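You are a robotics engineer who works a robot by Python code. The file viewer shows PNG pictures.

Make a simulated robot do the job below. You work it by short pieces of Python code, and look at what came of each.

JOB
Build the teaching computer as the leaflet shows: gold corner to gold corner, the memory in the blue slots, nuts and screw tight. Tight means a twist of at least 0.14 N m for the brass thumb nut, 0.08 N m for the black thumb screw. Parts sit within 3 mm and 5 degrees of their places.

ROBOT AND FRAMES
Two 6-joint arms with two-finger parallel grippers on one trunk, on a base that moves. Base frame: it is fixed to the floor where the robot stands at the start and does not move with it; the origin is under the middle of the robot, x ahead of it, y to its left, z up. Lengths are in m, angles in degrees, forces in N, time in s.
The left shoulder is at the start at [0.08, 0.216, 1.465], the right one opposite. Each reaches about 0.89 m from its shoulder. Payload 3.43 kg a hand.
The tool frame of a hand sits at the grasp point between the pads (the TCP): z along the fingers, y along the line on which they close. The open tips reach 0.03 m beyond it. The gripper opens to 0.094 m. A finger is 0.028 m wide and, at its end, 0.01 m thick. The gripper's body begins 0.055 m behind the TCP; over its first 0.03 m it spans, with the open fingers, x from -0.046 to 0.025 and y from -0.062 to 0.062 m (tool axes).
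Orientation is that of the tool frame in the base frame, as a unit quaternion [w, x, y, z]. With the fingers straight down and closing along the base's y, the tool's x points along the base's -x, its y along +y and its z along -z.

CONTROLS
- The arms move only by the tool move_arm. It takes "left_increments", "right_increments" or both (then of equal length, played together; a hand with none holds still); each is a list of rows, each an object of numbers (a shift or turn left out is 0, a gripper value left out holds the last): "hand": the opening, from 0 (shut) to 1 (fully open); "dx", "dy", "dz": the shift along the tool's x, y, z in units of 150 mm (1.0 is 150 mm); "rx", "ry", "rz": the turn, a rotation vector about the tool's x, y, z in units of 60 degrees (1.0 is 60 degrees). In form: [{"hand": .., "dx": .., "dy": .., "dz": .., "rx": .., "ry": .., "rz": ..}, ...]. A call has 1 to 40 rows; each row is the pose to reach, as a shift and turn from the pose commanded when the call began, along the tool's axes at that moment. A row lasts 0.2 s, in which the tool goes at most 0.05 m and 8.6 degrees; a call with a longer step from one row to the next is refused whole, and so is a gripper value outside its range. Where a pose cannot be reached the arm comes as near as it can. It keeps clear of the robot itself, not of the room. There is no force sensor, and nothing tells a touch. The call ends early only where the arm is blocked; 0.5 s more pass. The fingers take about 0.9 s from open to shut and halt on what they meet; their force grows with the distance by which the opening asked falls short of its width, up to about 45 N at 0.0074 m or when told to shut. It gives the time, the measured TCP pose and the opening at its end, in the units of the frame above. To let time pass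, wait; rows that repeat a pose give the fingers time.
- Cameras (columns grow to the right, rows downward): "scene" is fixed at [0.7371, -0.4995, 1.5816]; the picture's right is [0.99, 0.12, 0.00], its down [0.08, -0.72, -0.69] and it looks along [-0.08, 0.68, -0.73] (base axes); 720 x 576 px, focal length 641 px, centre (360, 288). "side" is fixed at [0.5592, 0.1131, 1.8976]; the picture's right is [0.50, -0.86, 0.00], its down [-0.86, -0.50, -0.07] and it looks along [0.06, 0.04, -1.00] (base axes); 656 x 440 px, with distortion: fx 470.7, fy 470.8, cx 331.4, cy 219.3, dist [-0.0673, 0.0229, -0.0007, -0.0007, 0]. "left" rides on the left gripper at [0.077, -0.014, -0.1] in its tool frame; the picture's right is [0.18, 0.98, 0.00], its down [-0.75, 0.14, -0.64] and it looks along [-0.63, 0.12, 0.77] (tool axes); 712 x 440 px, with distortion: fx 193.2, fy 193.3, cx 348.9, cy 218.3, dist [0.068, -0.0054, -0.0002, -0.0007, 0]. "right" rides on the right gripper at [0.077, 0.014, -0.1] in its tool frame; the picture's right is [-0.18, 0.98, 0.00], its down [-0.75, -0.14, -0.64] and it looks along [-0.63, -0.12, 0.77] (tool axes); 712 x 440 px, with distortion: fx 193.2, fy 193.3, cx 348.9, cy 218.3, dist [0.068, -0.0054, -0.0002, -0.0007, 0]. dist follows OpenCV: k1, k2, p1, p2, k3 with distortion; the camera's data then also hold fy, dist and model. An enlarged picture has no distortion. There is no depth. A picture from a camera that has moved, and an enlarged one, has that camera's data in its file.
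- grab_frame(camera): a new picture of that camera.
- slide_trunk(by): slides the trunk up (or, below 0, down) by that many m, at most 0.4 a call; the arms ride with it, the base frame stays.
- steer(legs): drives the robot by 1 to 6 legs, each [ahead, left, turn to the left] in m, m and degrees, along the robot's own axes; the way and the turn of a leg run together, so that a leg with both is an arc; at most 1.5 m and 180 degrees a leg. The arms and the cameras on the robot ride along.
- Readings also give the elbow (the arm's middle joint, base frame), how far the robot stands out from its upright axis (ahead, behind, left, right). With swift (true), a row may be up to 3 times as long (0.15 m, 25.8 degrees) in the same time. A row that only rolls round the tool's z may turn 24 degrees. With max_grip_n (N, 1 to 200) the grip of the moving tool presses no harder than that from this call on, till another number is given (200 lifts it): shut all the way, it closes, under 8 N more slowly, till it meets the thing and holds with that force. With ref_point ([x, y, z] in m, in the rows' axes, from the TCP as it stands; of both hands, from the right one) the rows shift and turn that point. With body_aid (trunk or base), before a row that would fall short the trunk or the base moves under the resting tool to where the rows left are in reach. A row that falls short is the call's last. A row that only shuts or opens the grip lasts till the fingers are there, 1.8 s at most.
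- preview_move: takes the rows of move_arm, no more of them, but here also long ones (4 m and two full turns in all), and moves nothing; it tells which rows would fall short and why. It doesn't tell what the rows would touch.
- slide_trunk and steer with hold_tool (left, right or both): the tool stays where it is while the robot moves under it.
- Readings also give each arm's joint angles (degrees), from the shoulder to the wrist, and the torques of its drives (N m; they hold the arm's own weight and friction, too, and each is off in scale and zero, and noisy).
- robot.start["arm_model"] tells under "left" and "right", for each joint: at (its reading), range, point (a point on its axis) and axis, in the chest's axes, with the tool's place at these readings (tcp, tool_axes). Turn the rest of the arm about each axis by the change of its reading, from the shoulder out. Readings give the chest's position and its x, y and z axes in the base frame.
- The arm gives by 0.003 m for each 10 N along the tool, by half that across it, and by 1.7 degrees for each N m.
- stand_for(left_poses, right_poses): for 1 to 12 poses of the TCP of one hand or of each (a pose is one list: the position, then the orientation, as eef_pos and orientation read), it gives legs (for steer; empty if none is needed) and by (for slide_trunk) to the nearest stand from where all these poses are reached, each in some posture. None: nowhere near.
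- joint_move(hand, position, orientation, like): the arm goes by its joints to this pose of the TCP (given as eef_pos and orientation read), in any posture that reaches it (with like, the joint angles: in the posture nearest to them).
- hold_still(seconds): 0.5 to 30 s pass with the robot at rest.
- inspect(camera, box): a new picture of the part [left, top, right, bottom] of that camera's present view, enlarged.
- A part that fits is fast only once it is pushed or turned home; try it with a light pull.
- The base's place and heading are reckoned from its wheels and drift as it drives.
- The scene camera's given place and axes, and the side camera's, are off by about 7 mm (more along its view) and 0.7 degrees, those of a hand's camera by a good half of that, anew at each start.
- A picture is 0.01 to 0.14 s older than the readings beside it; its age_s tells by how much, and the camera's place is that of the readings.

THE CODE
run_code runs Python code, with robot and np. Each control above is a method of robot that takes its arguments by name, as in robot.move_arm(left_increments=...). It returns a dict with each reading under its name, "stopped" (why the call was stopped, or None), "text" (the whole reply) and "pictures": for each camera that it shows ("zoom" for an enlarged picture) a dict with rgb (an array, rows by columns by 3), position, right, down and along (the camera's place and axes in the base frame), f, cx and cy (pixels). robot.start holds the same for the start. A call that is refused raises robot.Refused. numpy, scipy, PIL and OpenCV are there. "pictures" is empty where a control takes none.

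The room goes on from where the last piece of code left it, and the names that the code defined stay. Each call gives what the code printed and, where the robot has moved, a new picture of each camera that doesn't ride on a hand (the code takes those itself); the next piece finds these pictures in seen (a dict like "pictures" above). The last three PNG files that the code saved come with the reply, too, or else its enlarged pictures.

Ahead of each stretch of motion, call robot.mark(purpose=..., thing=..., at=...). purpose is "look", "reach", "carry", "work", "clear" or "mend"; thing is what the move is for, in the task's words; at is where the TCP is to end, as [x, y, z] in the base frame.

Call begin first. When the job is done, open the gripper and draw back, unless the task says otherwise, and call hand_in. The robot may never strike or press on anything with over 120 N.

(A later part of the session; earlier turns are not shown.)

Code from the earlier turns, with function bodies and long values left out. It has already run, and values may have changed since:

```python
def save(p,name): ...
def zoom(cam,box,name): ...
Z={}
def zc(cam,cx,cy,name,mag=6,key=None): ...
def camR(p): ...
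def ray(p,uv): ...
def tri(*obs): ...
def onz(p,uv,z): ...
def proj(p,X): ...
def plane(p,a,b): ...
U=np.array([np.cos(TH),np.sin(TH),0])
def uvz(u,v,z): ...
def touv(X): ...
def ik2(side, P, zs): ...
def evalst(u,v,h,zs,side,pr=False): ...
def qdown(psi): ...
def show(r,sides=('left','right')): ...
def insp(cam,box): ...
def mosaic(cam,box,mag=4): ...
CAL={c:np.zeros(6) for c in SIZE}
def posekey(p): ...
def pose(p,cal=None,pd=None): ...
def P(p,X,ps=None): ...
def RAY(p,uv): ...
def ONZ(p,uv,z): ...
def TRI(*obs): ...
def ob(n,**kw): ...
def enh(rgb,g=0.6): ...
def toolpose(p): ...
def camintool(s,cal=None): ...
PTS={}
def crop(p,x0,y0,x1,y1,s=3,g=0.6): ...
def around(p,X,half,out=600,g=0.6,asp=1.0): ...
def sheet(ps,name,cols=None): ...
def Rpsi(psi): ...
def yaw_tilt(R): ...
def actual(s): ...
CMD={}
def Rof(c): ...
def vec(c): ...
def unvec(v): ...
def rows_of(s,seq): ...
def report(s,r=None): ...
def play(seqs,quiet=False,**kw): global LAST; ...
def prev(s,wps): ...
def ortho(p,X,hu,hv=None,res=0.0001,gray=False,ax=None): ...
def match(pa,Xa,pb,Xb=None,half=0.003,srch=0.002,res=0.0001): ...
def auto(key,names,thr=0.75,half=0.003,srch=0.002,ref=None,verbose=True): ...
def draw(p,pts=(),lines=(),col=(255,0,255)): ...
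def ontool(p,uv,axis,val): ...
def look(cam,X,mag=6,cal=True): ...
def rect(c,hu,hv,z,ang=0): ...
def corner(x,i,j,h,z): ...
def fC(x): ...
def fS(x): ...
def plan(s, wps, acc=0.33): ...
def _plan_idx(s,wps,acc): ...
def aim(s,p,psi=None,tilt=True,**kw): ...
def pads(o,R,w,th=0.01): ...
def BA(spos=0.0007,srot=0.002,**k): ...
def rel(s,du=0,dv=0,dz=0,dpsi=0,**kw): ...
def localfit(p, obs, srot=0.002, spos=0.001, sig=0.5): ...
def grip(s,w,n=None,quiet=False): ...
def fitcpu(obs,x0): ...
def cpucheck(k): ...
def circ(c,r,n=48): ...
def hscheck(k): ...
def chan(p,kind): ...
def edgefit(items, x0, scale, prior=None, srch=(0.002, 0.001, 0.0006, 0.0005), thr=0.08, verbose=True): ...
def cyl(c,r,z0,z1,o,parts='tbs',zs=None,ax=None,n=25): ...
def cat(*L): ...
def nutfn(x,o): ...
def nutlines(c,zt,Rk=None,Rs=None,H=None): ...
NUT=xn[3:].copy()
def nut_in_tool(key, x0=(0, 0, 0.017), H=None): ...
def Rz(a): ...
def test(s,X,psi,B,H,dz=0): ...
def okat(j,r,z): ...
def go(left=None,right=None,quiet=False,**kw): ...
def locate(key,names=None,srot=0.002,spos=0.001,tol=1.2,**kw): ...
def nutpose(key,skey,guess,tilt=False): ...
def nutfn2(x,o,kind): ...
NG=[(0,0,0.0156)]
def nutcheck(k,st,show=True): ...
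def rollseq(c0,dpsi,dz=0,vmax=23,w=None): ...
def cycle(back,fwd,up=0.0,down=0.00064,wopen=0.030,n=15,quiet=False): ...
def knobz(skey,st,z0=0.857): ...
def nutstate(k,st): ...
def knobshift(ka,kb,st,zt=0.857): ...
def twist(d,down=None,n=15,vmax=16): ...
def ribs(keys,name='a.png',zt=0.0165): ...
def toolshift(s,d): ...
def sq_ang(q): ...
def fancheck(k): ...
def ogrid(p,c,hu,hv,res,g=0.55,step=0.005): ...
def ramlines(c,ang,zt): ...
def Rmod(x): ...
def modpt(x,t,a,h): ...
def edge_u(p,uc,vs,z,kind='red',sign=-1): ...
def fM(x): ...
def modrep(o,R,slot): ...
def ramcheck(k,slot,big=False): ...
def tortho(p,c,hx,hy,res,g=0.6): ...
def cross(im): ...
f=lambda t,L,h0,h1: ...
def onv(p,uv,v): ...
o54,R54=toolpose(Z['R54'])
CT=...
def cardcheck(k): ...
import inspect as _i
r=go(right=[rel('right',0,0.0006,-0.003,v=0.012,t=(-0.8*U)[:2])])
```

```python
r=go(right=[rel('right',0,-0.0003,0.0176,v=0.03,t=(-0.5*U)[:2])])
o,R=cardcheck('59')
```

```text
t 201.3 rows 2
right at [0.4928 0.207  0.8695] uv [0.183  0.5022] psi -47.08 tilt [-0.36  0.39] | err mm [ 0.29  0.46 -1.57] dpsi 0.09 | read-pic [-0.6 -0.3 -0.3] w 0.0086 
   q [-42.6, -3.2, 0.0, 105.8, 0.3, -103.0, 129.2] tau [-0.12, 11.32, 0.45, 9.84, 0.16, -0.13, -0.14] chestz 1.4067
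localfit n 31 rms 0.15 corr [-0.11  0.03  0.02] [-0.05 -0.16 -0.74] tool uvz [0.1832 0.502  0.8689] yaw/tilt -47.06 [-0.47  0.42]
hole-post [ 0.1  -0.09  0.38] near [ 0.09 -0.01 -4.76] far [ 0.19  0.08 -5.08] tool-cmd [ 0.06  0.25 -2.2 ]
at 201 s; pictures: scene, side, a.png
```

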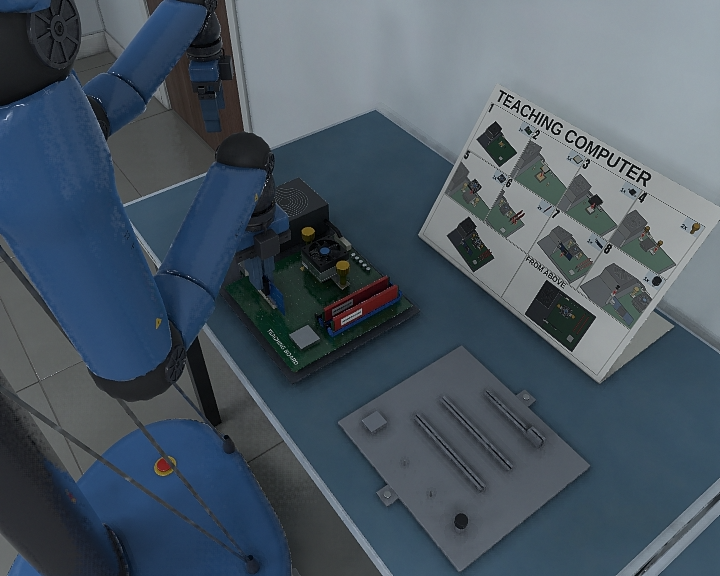

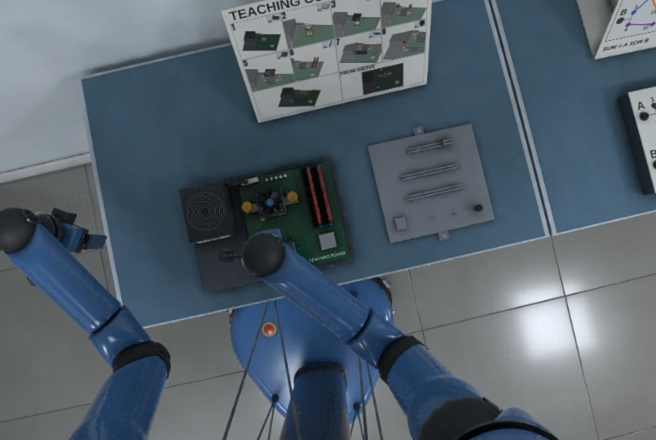

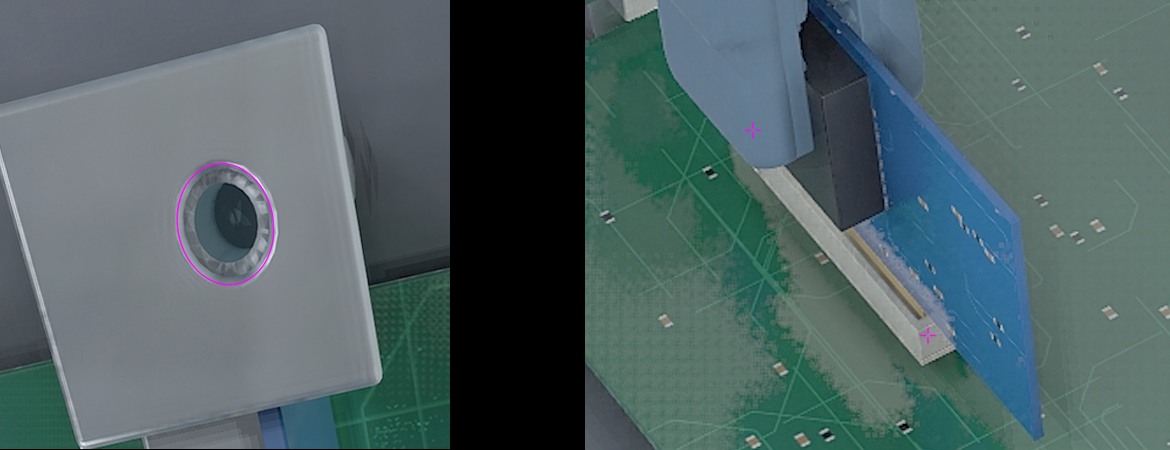

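```python
print(PTS['screw'],touv(PTS['screw']))
Z['sc_sw']=look('scene',PTS['screw']-[0,0,0.008]);Z['si_sw']=look('side',PTS['screw'])
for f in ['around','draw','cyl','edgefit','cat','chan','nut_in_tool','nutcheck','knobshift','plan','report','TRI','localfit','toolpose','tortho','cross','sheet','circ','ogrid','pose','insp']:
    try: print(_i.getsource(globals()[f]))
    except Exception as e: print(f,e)
sheet([around(Z['sc_sw'],PTS['screw']-[0,0,0.01],0.022,700,0.5),around(Z['si_sw'],PTS['screw'],0.022,700,0.5)],'a.png')
```

```text
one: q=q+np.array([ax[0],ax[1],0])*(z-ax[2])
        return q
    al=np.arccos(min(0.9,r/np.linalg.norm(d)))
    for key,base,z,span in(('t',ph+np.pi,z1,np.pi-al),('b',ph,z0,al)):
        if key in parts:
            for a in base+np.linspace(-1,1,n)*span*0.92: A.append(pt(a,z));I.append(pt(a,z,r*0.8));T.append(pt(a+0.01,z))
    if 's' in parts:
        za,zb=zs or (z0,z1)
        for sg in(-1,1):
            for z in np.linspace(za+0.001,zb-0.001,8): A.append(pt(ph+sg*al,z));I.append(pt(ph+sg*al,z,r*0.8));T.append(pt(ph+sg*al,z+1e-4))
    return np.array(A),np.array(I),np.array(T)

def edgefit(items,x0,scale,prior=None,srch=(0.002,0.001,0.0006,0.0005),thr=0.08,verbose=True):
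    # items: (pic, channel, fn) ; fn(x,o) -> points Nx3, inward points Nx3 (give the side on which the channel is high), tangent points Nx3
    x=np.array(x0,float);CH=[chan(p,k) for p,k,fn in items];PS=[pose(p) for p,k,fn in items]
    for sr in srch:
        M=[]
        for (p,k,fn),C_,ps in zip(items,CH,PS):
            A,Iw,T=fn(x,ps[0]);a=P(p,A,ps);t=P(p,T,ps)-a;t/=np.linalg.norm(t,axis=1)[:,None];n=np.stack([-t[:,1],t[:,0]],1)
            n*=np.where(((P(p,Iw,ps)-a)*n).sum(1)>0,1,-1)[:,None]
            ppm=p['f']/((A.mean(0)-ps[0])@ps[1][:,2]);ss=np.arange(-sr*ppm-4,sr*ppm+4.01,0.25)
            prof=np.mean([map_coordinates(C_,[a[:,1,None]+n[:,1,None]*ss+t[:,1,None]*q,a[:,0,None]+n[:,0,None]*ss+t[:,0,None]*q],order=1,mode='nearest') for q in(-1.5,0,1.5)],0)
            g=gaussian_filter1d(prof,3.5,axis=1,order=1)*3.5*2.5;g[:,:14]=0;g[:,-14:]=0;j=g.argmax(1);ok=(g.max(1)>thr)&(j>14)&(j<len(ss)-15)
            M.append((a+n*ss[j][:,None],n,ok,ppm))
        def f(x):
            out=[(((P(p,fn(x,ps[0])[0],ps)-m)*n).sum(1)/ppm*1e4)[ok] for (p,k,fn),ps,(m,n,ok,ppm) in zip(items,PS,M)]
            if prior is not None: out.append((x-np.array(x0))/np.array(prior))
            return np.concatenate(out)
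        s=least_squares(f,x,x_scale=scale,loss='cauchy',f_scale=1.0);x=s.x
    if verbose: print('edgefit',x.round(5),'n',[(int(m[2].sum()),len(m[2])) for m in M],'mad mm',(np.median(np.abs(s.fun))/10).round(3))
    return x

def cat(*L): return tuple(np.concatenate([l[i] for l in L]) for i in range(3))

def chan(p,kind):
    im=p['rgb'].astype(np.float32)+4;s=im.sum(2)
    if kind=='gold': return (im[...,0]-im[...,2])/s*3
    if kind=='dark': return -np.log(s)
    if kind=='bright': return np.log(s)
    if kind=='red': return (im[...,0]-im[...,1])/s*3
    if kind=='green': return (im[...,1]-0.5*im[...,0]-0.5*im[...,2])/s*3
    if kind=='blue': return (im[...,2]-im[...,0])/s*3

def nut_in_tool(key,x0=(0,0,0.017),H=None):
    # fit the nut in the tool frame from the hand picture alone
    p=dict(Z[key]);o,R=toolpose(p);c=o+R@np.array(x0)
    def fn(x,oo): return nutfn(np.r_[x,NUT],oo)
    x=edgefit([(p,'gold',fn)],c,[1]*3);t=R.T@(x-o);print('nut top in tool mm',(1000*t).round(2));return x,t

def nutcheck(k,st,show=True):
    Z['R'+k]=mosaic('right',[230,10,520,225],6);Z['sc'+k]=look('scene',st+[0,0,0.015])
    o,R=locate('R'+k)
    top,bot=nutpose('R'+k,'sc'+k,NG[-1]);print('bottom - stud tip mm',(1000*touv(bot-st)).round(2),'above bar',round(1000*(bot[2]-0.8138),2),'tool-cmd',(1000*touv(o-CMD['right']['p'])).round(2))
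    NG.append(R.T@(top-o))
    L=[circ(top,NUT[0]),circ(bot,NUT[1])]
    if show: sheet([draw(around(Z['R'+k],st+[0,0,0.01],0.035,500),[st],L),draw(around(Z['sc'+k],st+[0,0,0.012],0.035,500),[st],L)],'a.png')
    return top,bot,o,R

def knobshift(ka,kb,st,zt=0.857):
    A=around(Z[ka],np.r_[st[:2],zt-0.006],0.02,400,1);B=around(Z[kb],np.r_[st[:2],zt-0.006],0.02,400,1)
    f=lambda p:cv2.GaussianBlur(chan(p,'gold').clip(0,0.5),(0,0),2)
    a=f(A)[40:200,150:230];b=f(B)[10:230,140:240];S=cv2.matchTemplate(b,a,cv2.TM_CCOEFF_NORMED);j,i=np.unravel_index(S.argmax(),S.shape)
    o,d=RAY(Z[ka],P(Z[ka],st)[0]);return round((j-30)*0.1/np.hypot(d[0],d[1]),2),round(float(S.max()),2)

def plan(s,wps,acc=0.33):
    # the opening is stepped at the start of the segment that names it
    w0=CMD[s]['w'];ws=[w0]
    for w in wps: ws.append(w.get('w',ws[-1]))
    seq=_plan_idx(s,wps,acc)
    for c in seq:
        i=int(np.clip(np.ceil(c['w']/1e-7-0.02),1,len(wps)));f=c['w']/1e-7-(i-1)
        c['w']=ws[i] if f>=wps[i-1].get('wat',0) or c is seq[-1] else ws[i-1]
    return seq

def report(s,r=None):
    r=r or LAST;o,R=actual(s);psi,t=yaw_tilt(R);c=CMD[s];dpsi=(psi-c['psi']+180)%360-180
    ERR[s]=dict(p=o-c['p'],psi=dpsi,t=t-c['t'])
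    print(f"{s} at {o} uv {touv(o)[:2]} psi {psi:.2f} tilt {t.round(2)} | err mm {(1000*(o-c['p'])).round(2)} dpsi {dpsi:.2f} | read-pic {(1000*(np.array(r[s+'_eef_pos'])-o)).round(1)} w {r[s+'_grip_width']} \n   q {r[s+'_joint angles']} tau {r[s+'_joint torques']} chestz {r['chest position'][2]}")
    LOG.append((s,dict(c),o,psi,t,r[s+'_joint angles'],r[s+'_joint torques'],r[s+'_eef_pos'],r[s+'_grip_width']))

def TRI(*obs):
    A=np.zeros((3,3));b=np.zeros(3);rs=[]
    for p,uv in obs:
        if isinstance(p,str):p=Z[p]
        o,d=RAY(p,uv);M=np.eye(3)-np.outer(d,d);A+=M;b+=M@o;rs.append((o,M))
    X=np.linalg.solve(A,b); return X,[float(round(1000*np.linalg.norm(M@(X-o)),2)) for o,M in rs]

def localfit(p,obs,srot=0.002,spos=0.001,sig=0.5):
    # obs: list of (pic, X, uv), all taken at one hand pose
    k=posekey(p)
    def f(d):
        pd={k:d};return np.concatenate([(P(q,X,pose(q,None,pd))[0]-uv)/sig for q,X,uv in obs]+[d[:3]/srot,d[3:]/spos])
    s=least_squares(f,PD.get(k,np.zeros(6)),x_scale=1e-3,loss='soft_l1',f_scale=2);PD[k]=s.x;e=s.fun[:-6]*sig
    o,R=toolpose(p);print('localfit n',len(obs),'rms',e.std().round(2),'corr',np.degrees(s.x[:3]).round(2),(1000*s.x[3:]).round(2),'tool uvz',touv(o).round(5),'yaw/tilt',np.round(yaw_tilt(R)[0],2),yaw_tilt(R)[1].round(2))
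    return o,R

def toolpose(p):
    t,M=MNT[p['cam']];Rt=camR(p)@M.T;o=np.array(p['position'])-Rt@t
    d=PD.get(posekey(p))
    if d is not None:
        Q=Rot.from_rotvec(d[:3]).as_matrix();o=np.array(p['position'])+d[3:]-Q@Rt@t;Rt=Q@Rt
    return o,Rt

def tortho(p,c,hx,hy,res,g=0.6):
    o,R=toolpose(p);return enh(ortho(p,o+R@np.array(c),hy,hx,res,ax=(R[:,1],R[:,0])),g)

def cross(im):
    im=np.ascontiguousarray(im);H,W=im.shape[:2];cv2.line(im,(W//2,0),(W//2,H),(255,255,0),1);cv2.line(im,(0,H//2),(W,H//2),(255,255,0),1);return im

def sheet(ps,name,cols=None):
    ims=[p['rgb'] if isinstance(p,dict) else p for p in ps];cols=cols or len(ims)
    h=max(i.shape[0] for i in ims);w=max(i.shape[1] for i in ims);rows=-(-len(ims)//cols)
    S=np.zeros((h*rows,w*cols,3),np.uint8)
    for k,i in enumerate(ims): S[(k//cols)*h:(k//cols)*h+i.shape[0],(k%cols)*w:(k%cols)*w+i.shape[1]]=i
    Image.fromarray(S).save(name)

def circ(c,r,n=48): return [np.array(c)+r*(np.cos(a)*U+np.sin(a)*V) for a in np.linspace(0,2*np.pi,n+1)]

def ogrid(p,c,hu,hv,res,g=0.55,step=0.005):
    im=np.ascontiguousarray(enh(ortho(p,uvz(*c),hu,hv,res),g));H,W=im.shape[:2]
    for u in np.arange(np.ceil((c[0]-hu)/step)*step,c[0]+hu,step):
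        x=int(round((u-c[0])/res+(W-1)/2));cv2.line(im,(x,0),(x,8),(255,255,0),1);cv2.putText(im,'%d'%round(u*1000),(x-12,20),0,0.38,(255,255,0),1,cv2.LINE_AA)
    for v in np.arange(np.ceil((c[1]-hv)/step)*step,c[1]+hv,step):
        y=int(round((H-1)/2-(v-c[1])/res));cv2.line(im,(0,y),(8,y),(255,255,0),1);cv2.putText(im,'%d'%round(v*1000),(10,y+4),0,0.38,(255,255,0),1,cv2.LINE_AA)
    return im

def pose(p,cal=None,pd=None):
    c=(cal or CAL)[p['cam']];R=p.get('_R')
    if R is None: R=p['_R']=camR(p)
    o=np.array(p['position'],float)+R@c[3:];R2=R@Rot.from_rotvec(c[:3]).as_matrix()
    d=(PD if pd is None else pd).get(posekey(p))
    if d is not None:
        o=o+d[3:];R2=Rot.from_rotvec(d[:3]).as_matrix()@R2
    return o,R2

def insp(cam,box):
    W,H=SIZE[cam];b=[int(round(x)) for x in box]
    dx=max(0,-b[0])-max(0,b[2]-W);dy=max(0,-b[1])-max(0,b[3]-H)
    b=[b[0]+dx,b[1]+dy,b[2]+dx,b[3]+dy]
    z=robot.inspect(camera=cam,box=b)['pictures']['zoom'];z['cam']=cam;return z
at 201 s; pictures: a.png
```

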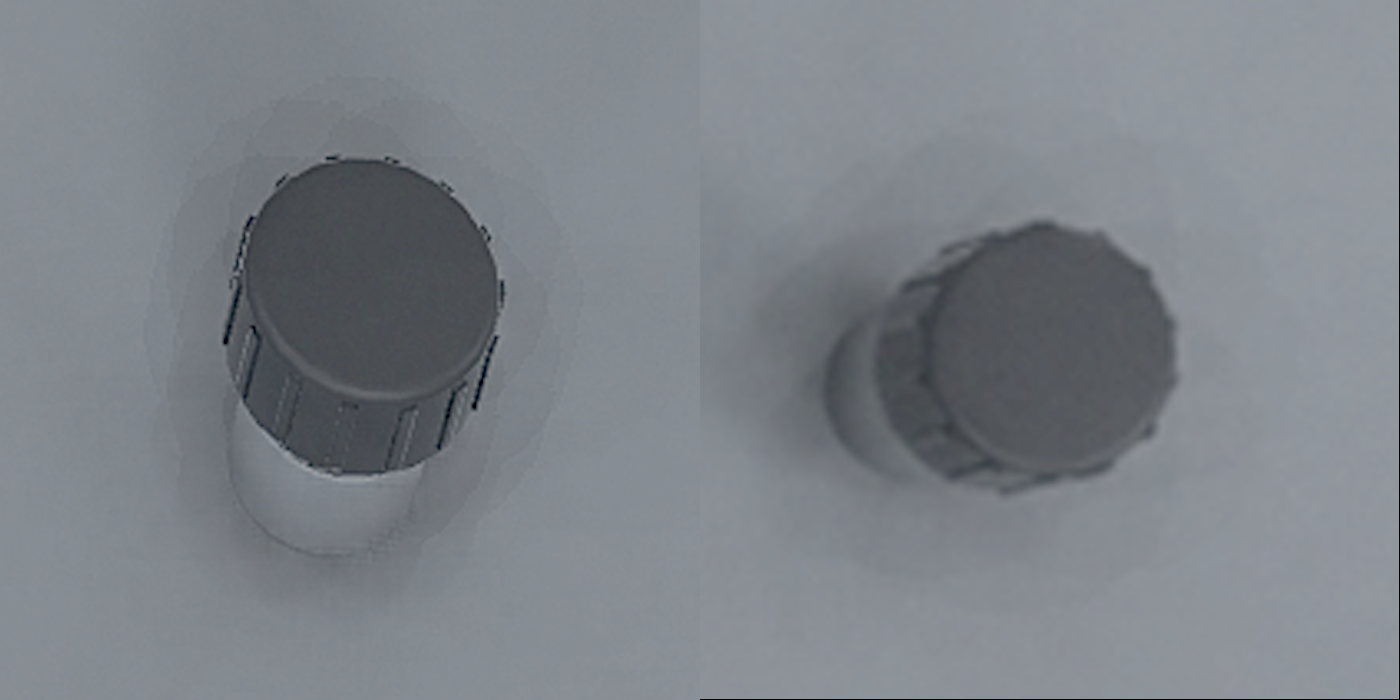

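```python
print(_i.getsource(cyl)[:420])
def kfn(x,o): return cyl(o,x[:2],x[3],x[2]-x[4],x[2],'tbs')
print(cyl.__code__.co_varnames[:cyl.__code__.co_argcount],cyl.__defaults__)
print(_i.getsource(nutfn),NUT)
Z['lf8']=insp('scene',[575,250,675,335])
sheet([enh(Z['lf8']['rgb'],0.7)],'a.png')
```

```text
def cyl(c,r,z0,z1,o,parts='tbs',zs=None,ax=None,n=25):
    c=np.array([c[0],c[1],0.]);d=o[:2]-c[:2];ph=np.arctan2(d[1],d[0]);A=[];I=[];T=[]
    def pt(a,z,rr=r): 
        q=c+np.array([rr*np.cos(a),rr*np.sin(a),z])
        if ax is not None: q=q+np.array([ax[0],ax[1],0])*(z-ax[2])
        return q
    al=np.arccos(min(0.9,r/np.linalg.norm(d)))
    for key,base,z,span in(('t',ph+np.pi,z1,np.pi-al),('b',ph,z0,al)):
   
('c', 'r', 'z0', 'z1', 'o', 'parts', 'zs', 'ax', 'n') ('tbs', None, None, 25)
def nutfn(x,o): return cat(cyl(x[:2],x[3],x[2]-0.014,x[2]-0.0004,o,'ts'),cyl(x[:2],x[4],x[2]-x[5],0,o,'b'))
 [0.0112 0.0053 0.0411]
at 201 s; pictures: a.png
```

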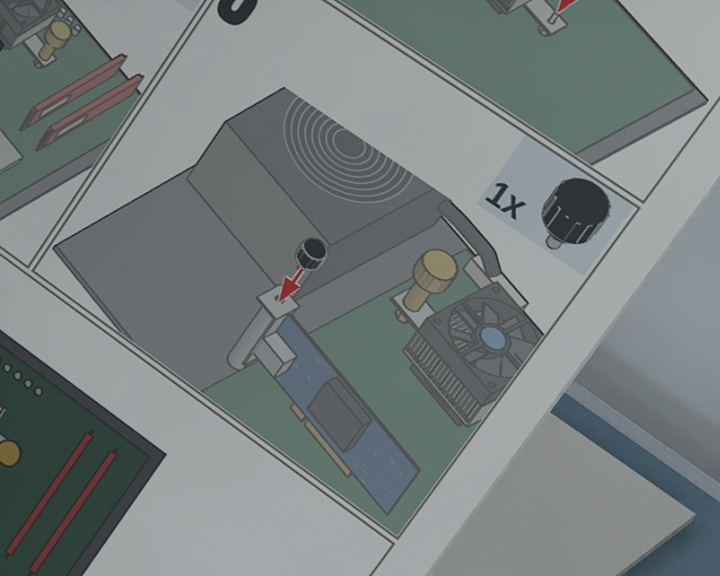

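```python
def kfn(x,o): return cyl(x[:2],x[3],x[2]-x[4],x[2]-0.0003,o,'tbs')
x=edgefit([(Z['sc_sw'],'dark',kfn),(Z['si_sw'],'dark',kfn)],np.r_[PTS['screw'],0.008,0.011],[1]*5)
KN=x.copy();print(touv(x[:3]))
def hfn(y,o): return cyl(y[:2],y[3],y[2],y[2]+0.005,o,'b')
top=KN[:3]
L=[circ(top,KN[3]),circ(top-[0,0,KN[4]],KN[3]),circ(np.r_[top[:2],0.7845],0.006)]
sheet([draw(around(Z['sc_sw'],top-[0,0,0.01],0.022,700,0.5),lines=L),draw(around(Z['si_sw'],top,0.022,700,0.5),lines=L)],'a.png')
```

```text
edgefit [ 0.8206 -0.1408  0.8116  0.0081  0.0091] n [(65, 66), (63, 66)] mad mm 0.098
[0.6609 0.5064 0.8116]
at 201 s; pictures: a.png
```

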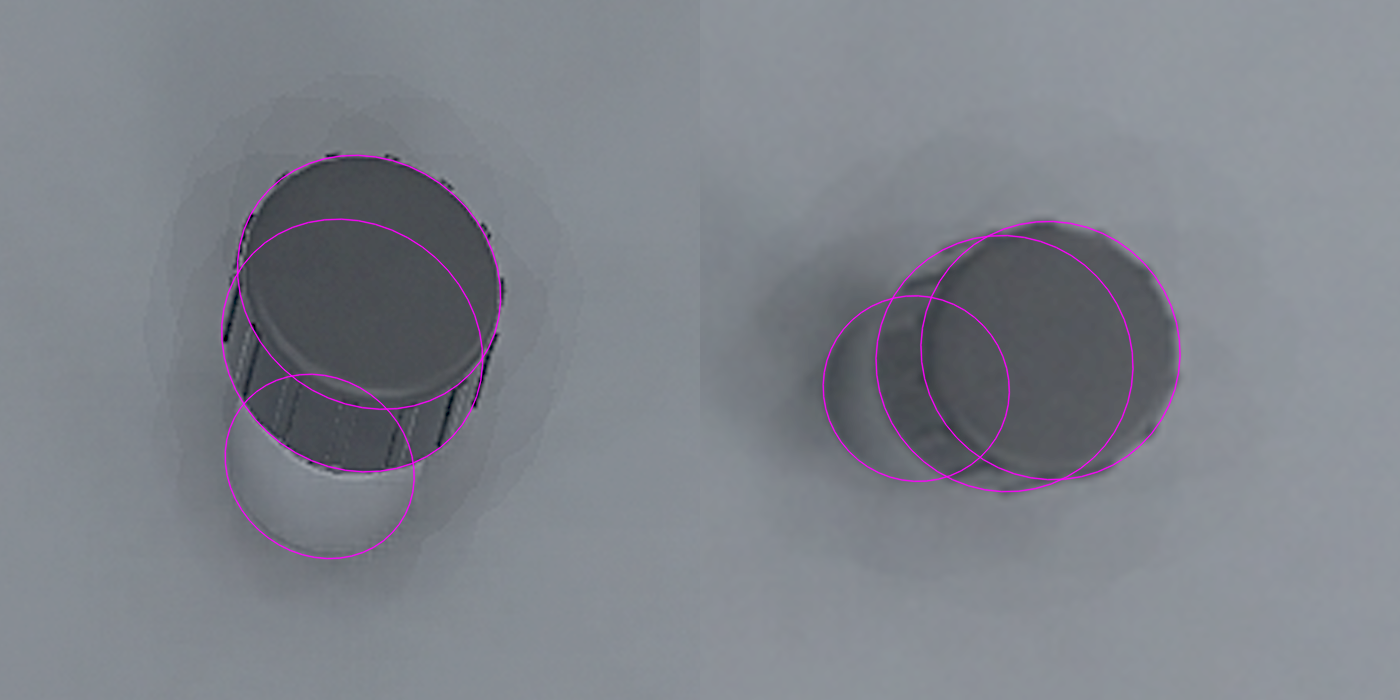

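```python
robot.mark(purpose='clear',thing='card',at=list(map(float,CMD['right']['p'])))
grip('right',0.026)
Z['R60']=mosaic('right',[250,0,520,200],6);o,R=locate('R60')
hole=np.r_[uvz(0.1102,0.5057,0.8596)]
A=draw(around(Z['R60'],hole,0.014,450,0.6),lines=[circ(hole,0.003)])
tgt=KN[:3]+[0,0,0.029]
robot.mark(purpose='reach',thing='black thumb screw',at=list(map(float,tgt)))
c=CMD['right']
r=go(right=[dict(p=np.r_[c['p'][:2],0.912],psi=c['psi'],t=np.zeros(2),v=0.12),dict(p=np.r_[tgt[:2]*0.55+c['p'][:2]*0.45,0.912],psi=35),dict(p=tgt+[0,0,0.03],psi=98,w=0.030),dict(p=tgt,psi=100,v=0.08)])
Z['R61']=mosaic('right',[230,10,520,225],6);Z['sc61']=look('scene',KN[:3]);Z['si61']=look('side',KN[:3])
L=[circ(KN[:3],KN[3]),circ(KN[:3]-[0,0,KN[4]],KN[3])]
sheet([A,draw(around(Z['R61'],KN[:3],0.03,450,0.5),lines=L),draw(around(Z['sc61'],KN[:3],0.03,450,0.5),lines=L)],'a.png')
```

```text
t 202.1 rows 1
right at [0.4943 0.2073 0.8719] uv [0.1837 0.5035] psi -47.05 tilt [-0.33  0.32] | err mm [1.76 0.82 0.76] dpsi 0.12 | read-pic [-0.6 -1.4 -0.5] w 0.0255 
   q [-42.5, -3.1, 0.0, 105.9, 0.4, -103.2, 129.2] tau [-0.32, 7.42, 0.97, 7.03, 0.31, 0.01, -0.05] chestz 1.4079
localfit n 32 rms 0.14 corr [-0.06  0.07 -0.06] [-1.22 -0.47 -0.43] tool uvz [0.1832 0.5021 0.8714] yaw/tilt -47.1 [-0.39  0.39]
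t 207.2 rows 23
right at [ 0.8224 -0.1405  0.8412] uv [0.6618 0.508 ] psi 99.99 tilt [-0.22  0.06] | err mm [1.85 0.39 0.58] dpsi -0.01 | read-pic [ 1.  -1.4  1. ] w 0.0298 
   q [41.9, 2.8, 0.0, 94.0, -0.2, -96.7, -102.5] tau [-0.87, 10.24, 0.33, 6.75, 0.25, 0.06, -0.03] chestz 1.4078
at 207 s; pictures: scene, side, a.png
```

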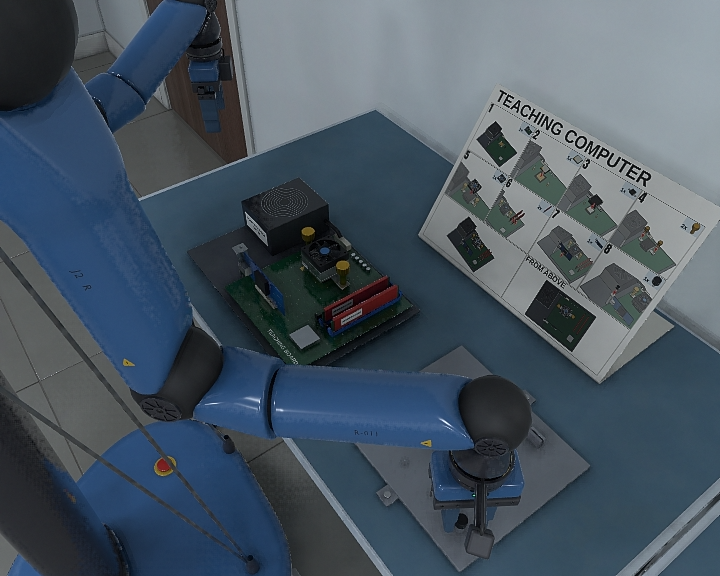

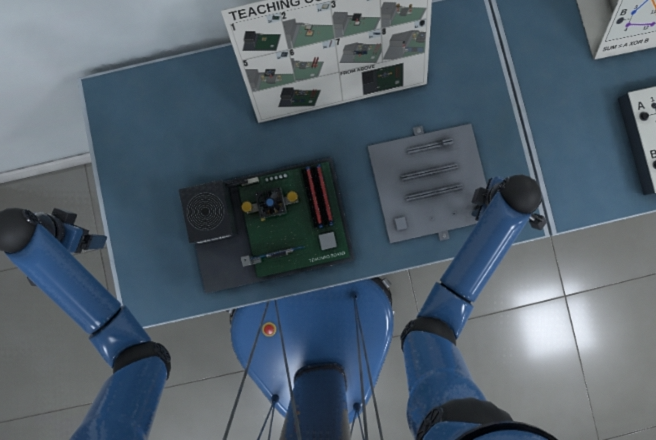

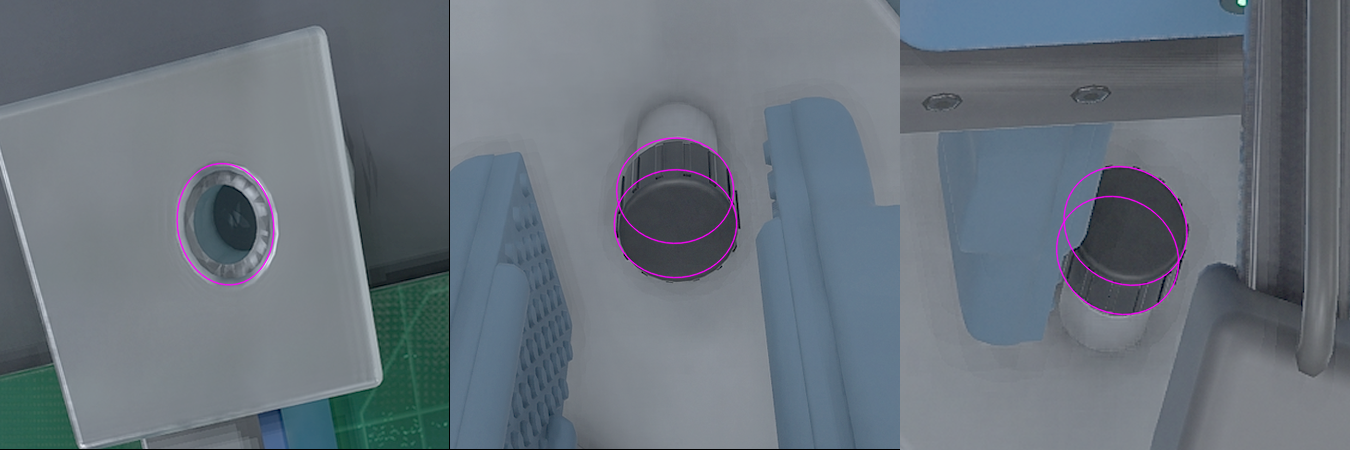

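```python
def knob_in_tool(key,x0,free=True):
    p=Z[key];o,R=toolpose(p);c=o+R@np.array(x0)
    if free:
        x=edgefit([(p,'dark',kfn)],np.r_[c,KN[3:]],[1]*5,prior=[1,1,0.0005,0.0002,0.001])
    t=R.T@(x[:3]-o);print('knob top in tool mm',(1000*t).round(2));return x,t
o,R=toolpose(Z['R61']);t0=R.T@(KN[:3]-o);print('pred',(1000*t0).round(2))
x,t=knob_in_tool('R61',t0)
print('nut grips',[(1000*g).round(2) for g in NG])
Z['sc_card']=look('scene',uvz(0.155,0.506,0.835),5);Z['sc_post']=look('scene',uvz(0.11,0.506,0.855))
L=[circ(x[:3],x[3]),circ(x[:3]-[0,0,x[4]],x[3])]
sheet([draw(around(Z['R61'],KN[:3],0.018,576,0.5),lines=L),enh(Z['sc_card']['rgb'],0.6)],'a.png')
sheet([draw(around(Z['sc_post'],hole,0.02,600,0.6),lines=[circ(hole,0.003)])],'b.png')
```

```text
pred [-0.05  1.84 29.58]
edgefit [ 0.8201 -0.14    0.8116  0.0082  0.0099] n [(64, 66)] mad mm 0.071
knob top in tool mm [-0.96  2.17 29.57]
Traceback (most recent call last):
  File "code121", line 8, in <module>
    print('nut grips',[(1000*g).round(2) for g in NG])
                       ^^^^^^^^^^^^^^
AttributeError: 'tuple' object has no attribute 'round'. Did you mean: 'count'?
at 207 s; pictures: none, as the robot has not moved
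```

```python
print('nut grips',[(1000*np.array(g)).round(2) for g in NG])
Z['sc_card']=look('scene',uvz(0.155,0.506,0.835),5);Z['sc_post']=look('scene',uvz(0.11,0.506,0.855))
L=[circ(x[:3],x[3]),circ(x[:3]-[0,0,x[4]],x[3])]
sheet([draw(around(Z['R61'],KN[:3],0.018,576,0.5),lines=L),enh(Z['sc_card']['rgb'],0.6)],'a.png')
sheet([draw(around(Z['sc_post'],hole,0.02,600,0.6),lines=[circ(hole,0.003)]),cross(tortho(Z['R61'],[0,0,0.0296],0.02,0.025,0.0000667))],'b.png')
print(CAL)
```

```text
nut grips [array([ 0. ,  0. , 15.6]), array([-0.45,  0.1 , 15.61]), array([-0.54,  0.17, 15.77]), array([-0.48,  0.23, 15.59]), array([-0.46, -0.22, 15.77]), array([ 0. ,  0. , 16.2]), array([-0.16,  0.3 , 17.47]), array([-0.13,  0.32, 17.56])]
{'scene': array([ 0.0087,  0.0001, -0.0031, -0.0016, -0.0008,  0.0016]), 'side': array([-0.009 ,  0.0031, -0.0002,  0.0012,  0.0008, -0.0033]), 'left': array([ 0.001 ,  0.0003, -0.0018, -0.0043,  0.0014, -0.0063]), 'right': array([-0.0021,  0.0002,  0.0023,  0.0012,  0.0033, -0.0028])}
at 207 s; pictures: a.png, b.png
```

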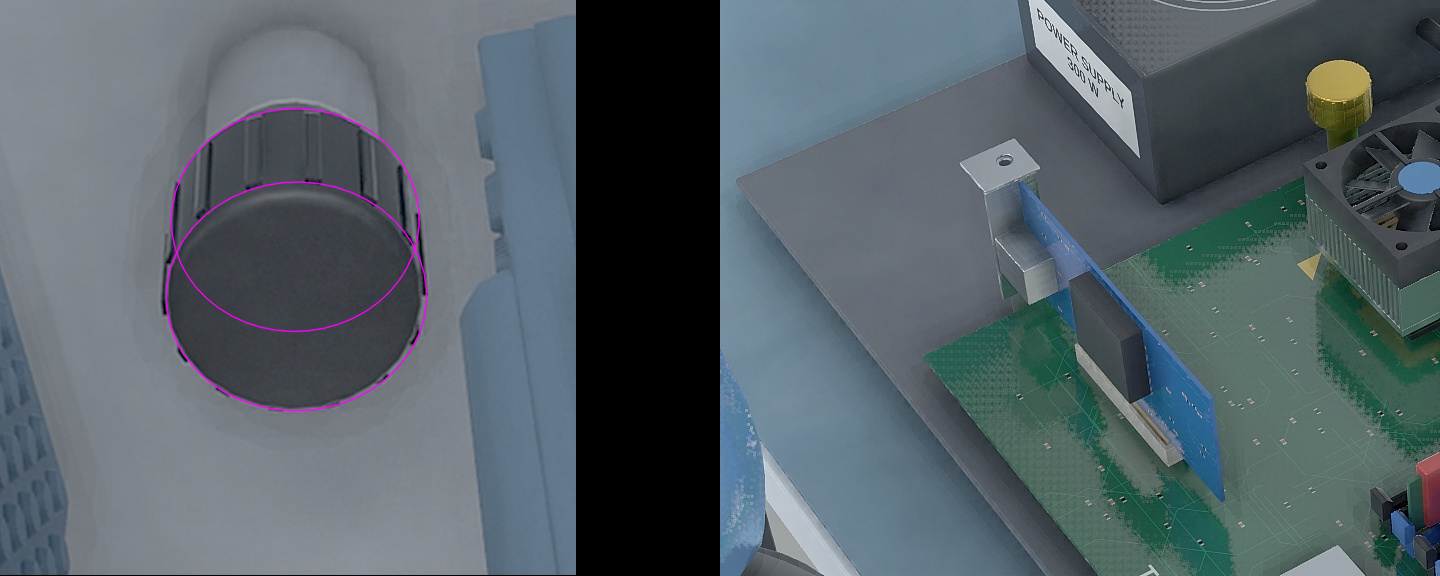

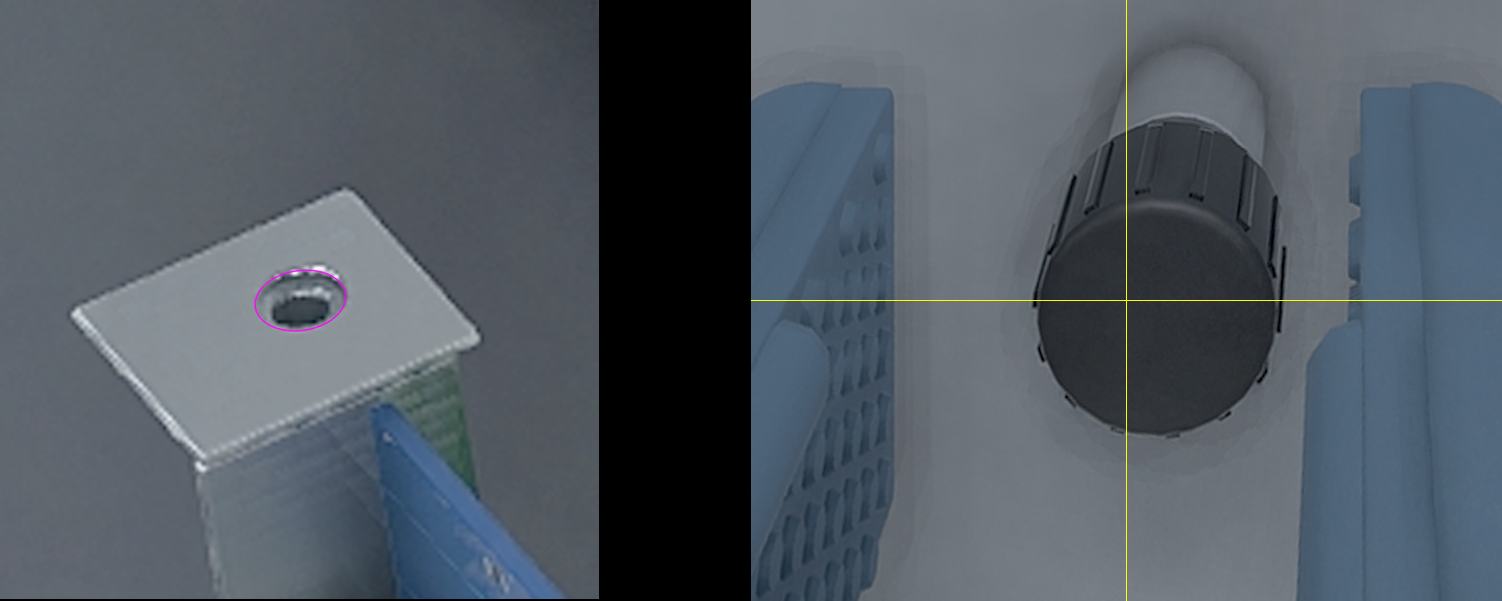

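```python
c=toolshift('right',[-0.0008,0.0018,0.0074])
robot.mark(purpose='reach',thing='black thumb screw',at=list(map(float,c['p'])))
r=go(right=[dict(p=c['p'],psi=100,w=0.024,v=0.03)])
Z['R62']=mosaic('right',[260,30,480,200],6)
o,R=toolpose(Z['R62']);t0=R.T@(KN[:3]-o);print('pred',(1000*t0).round(2))
x,t=knob_in_tool('R62',[0,0,t0[2]])
sheet([cross(tortho(Z['R62'],[0,0,t[2]],0.02,0.025,0.0000667))],'a.png')
```

```text
t 208.0 rows 2
right at [ 0.8215 -0.1408  0.8342] uv [0.6615 0.5071] psi 100.12 tilt [-0.21 -0.03] | err mm [ 2.83 -0.46  1.  ] dpsi 0.12 | read-pic [-0.3 -0.2  0.6] w 0.0237 
   q [41.9, 2.5, 0.0, 93.1, -0.2, -95.6, -102.5] tau [-0.5, 9.6, 0.52, 7.52, 0.27, 0.07, -0.04] chestz 1.4078
pred [-0.23  0.9  22.6 ]
edgefit [ 0.8211 -0.1402  0.8116  0.0082  0.0099] n [(63, 66)] mad mm 0.073
knob top in tool mm [-0.75  0.24 22.57]
at 208 s; pictures: scene, side, a.png
```

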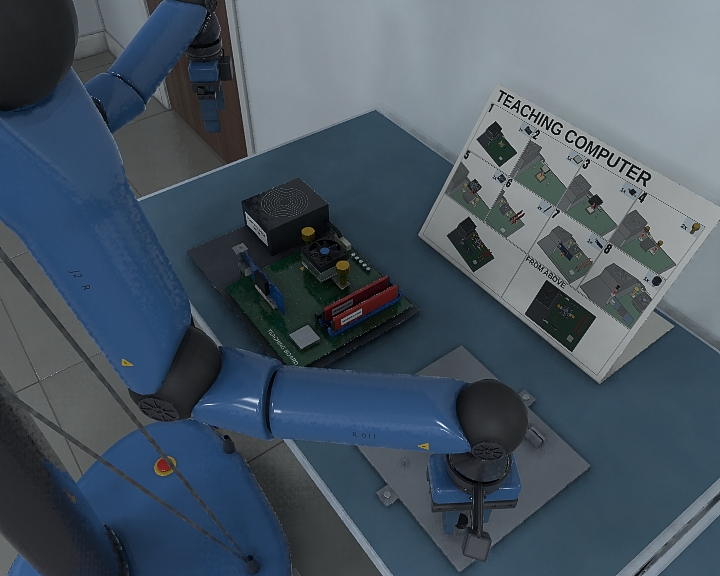

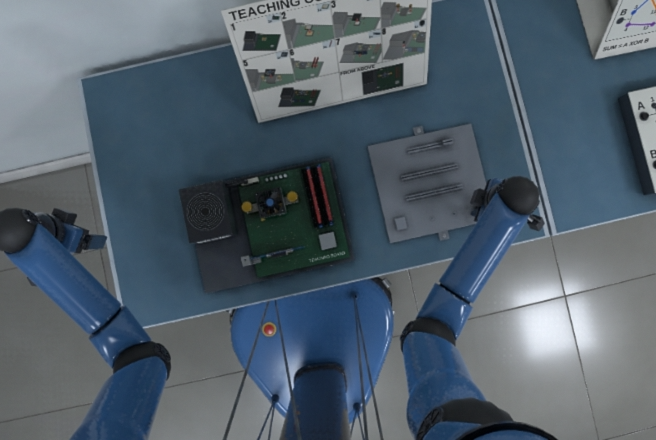

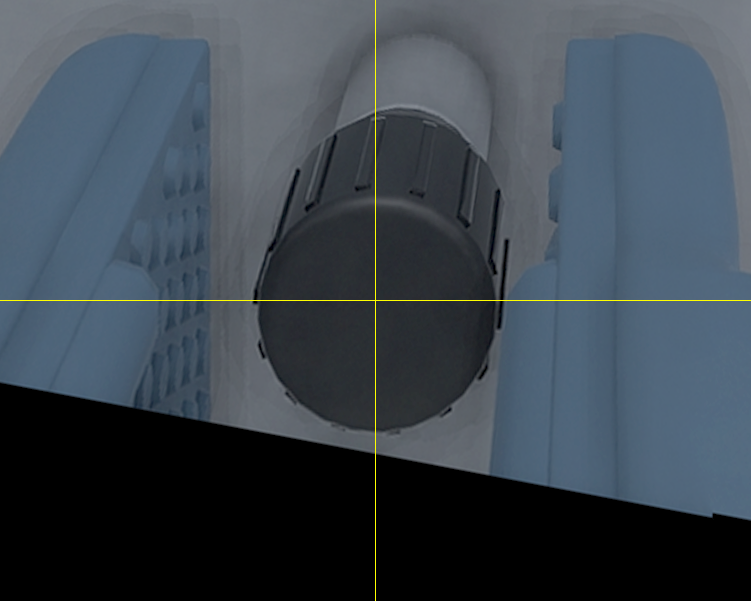

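```python
c=toolshift('right',[-0.0006,0,0.0005])
r=play({'right':[c,dict(c,w=0.0)]},max_grip_n=15)
assert 0.012<r['right_grip_width']<0.018,r['right_grip_width']
Z['R63']=mosaic('right',[260,30,480,200],6)
POST=uvz(0.1102,0.5057,0.8592)
tgt=np.r_[POST[:2],0.918]
robot.mark(purpose='carry',thing='black thumb screw',at=list(map(float,np.r_[POST[:2],0.895])))
c=CMD['right']
r=go(right=[dict(p=c['p']+[0,0,0.032],psi=100,v=0.07),dict(p=np.r_[c['p'][:2]*0.8+tgt[:2]*0.2,0.915],psi=132),dict(p=np.r_[c['p'][:2]*0.4+tgt[:2]*0.6+np.array([0.02,0.02]),0.926],psi=195),dict(p=tgt,psi=258)],max_grip_n=15)
Z['R64']=mosaic('right',[230,0,560,225],6);Z['sc64']=look('scene',POST+[0,0,0.016])
sheet([around(Z['R64'],POST+[0,0,0.02],0.03,600,0.55),around(Z['sc64'],POST+[0,0,0.018],0.03,600,0.55)],'a.png')
sheet([enh(Z['R64']['rgb'],0.6)],'b.png')
```

```text
t 209.4 rows 2
right at [ 0.8196 -0.1393  0.8335] uv [0.6591 0.5067] psi 100.21 tilt [0.09 0.11] | err mm [1.08 0.47 0.81] dpsi 0.21 | read-pic [ 0.4 -0.5  0.6] w 0.0148 
   q [42.1, 2.4, 0.0, 93.1, 0.1, -95.5, -102.7] tau [-0.71, 9.81, 0.74, 7.2, 0.26, 0.14, -0.01] chestz 1.4078
t 214.8 rows 24
right at [0.4476 0.2642 0.9181] uv [0.1103 0.5079] psi -101.97 tilt [0.12 0.03] | err mm [1.67 1.44 0.06] dpsi 0.03 | read-pic [-0.4 -1.8  1.5] w 0.0148 
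   q [-50.6, 6.2, 0.0, 103.8, 0.0, -109.9, -167.9] tau [-0.07, 11.96, 0.67, 7.25, 0.36, 0.03, -0.01] chestz 1.4078
at 215 s; pictures: scene, side, a.png
```

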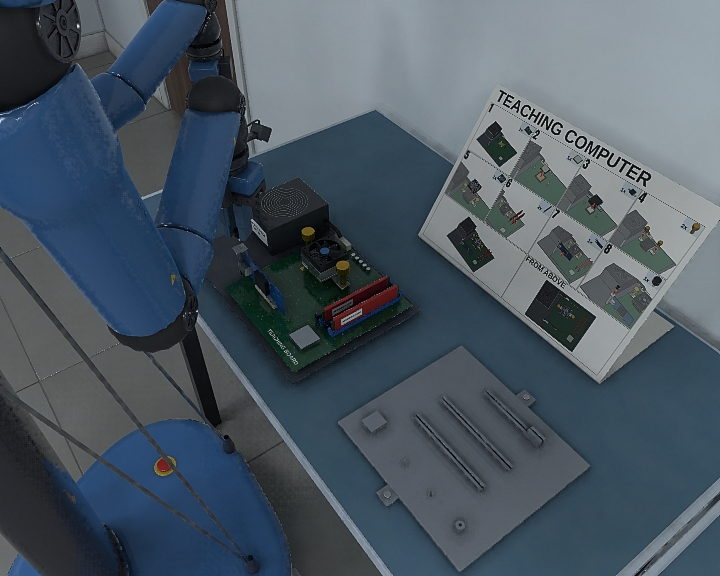

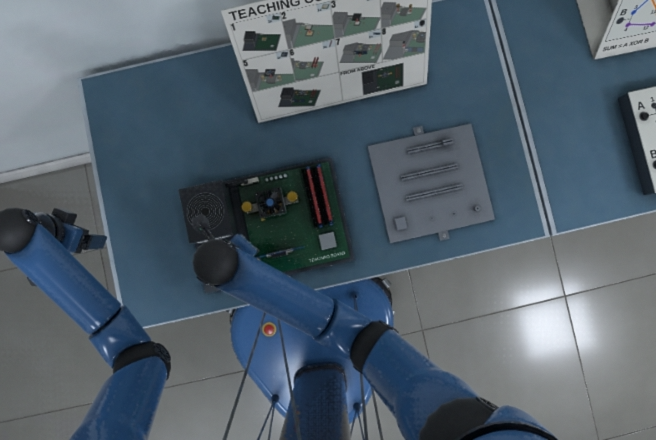

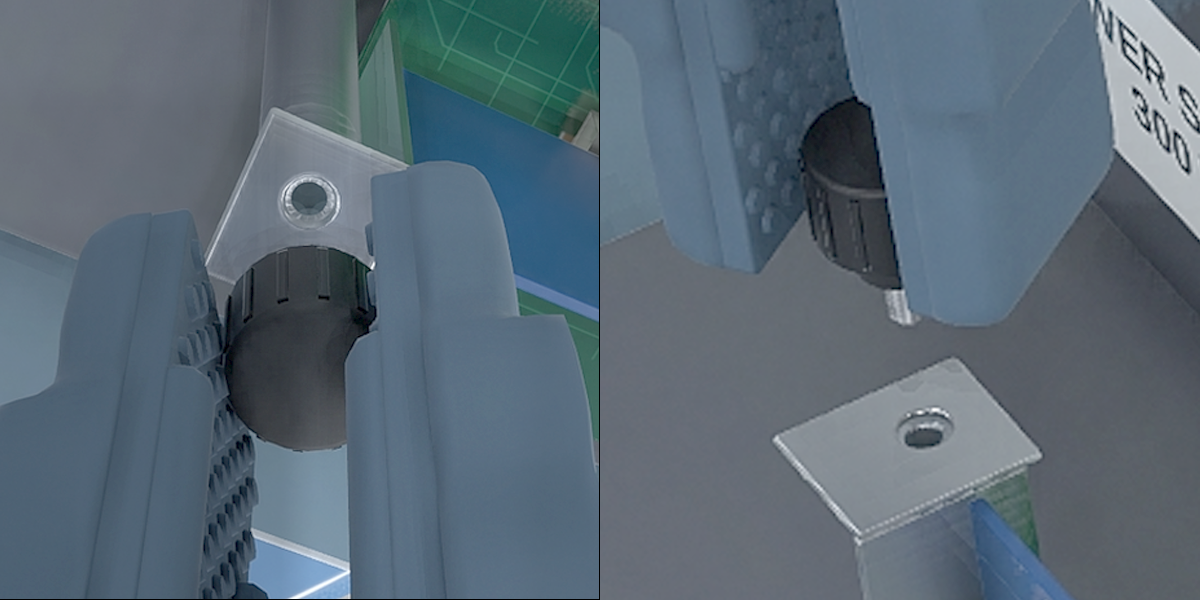

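```python
Z['R64']=mosaic('right',[230,0,620,260],6)
o,R=locate('R64')
def kfnR(x,oo): return cyl(x[:2],0.0082,x[2]-0.0099,x[2]-0.0003,oo,'tb')
def kfnS(x,oo):
    A,I,T=cyl(x[:2],0.0082,x[2]-0.0099,x[2]-0.0003,oo,'tbs');m=(A-x[:3])@Z['sc64']['right']<-0.0005
    return A[m],I[m],T[m]
x=edgefit([(Z['R64'],'dark',kfnR),(Z['sc64'],'dark',kfnS)],o+R@np.array([0,0,0.0225]),[1]*3)
print('knob top tool',(1000*R.T@(x-o)).round(2),'vs post',(1000*touv(x-POST)).round(2))
ax=R[:,2]
L=[circ(x,0.0082),circ(x+ax*0.0099,0.0082),circ(x+ax*0.020,0.0018),circ(POST,0.002),circ(POST+[0,0,0.001],0.003)]
sheet([draw(around(Z['R64'],POST+[0,0,0.02],0.02,700,0.55),lines=L),draw(around(Z['sc64'],POST+[0,0,0.018],0.02,700,0.55),lines=L)],'a.png')
sheet([around(Z['sc64'],POST+[0,0,0.008],0.012,700,0.7),around(Z['R64'],POST,0.008,700,0.9)],'b.png')
```

```text
localfit n 45 rms 0.14 corr [-0.05  0.06 -0.03] [-0.9  -0.46  0.42] tool uvz [0.11   0.5068 0.9186] yaw/tilt -102.0 [0.07 0.09]
edgefit [0.4466 0.2634 0.8973] n [(36, 50), (27, 32)] mad mm 0.088
knob top tool [-0.26  0.1  21.29] vs post [-0.04  0.92 38.08]
at 215 s; pictures: a.png, b.png
```

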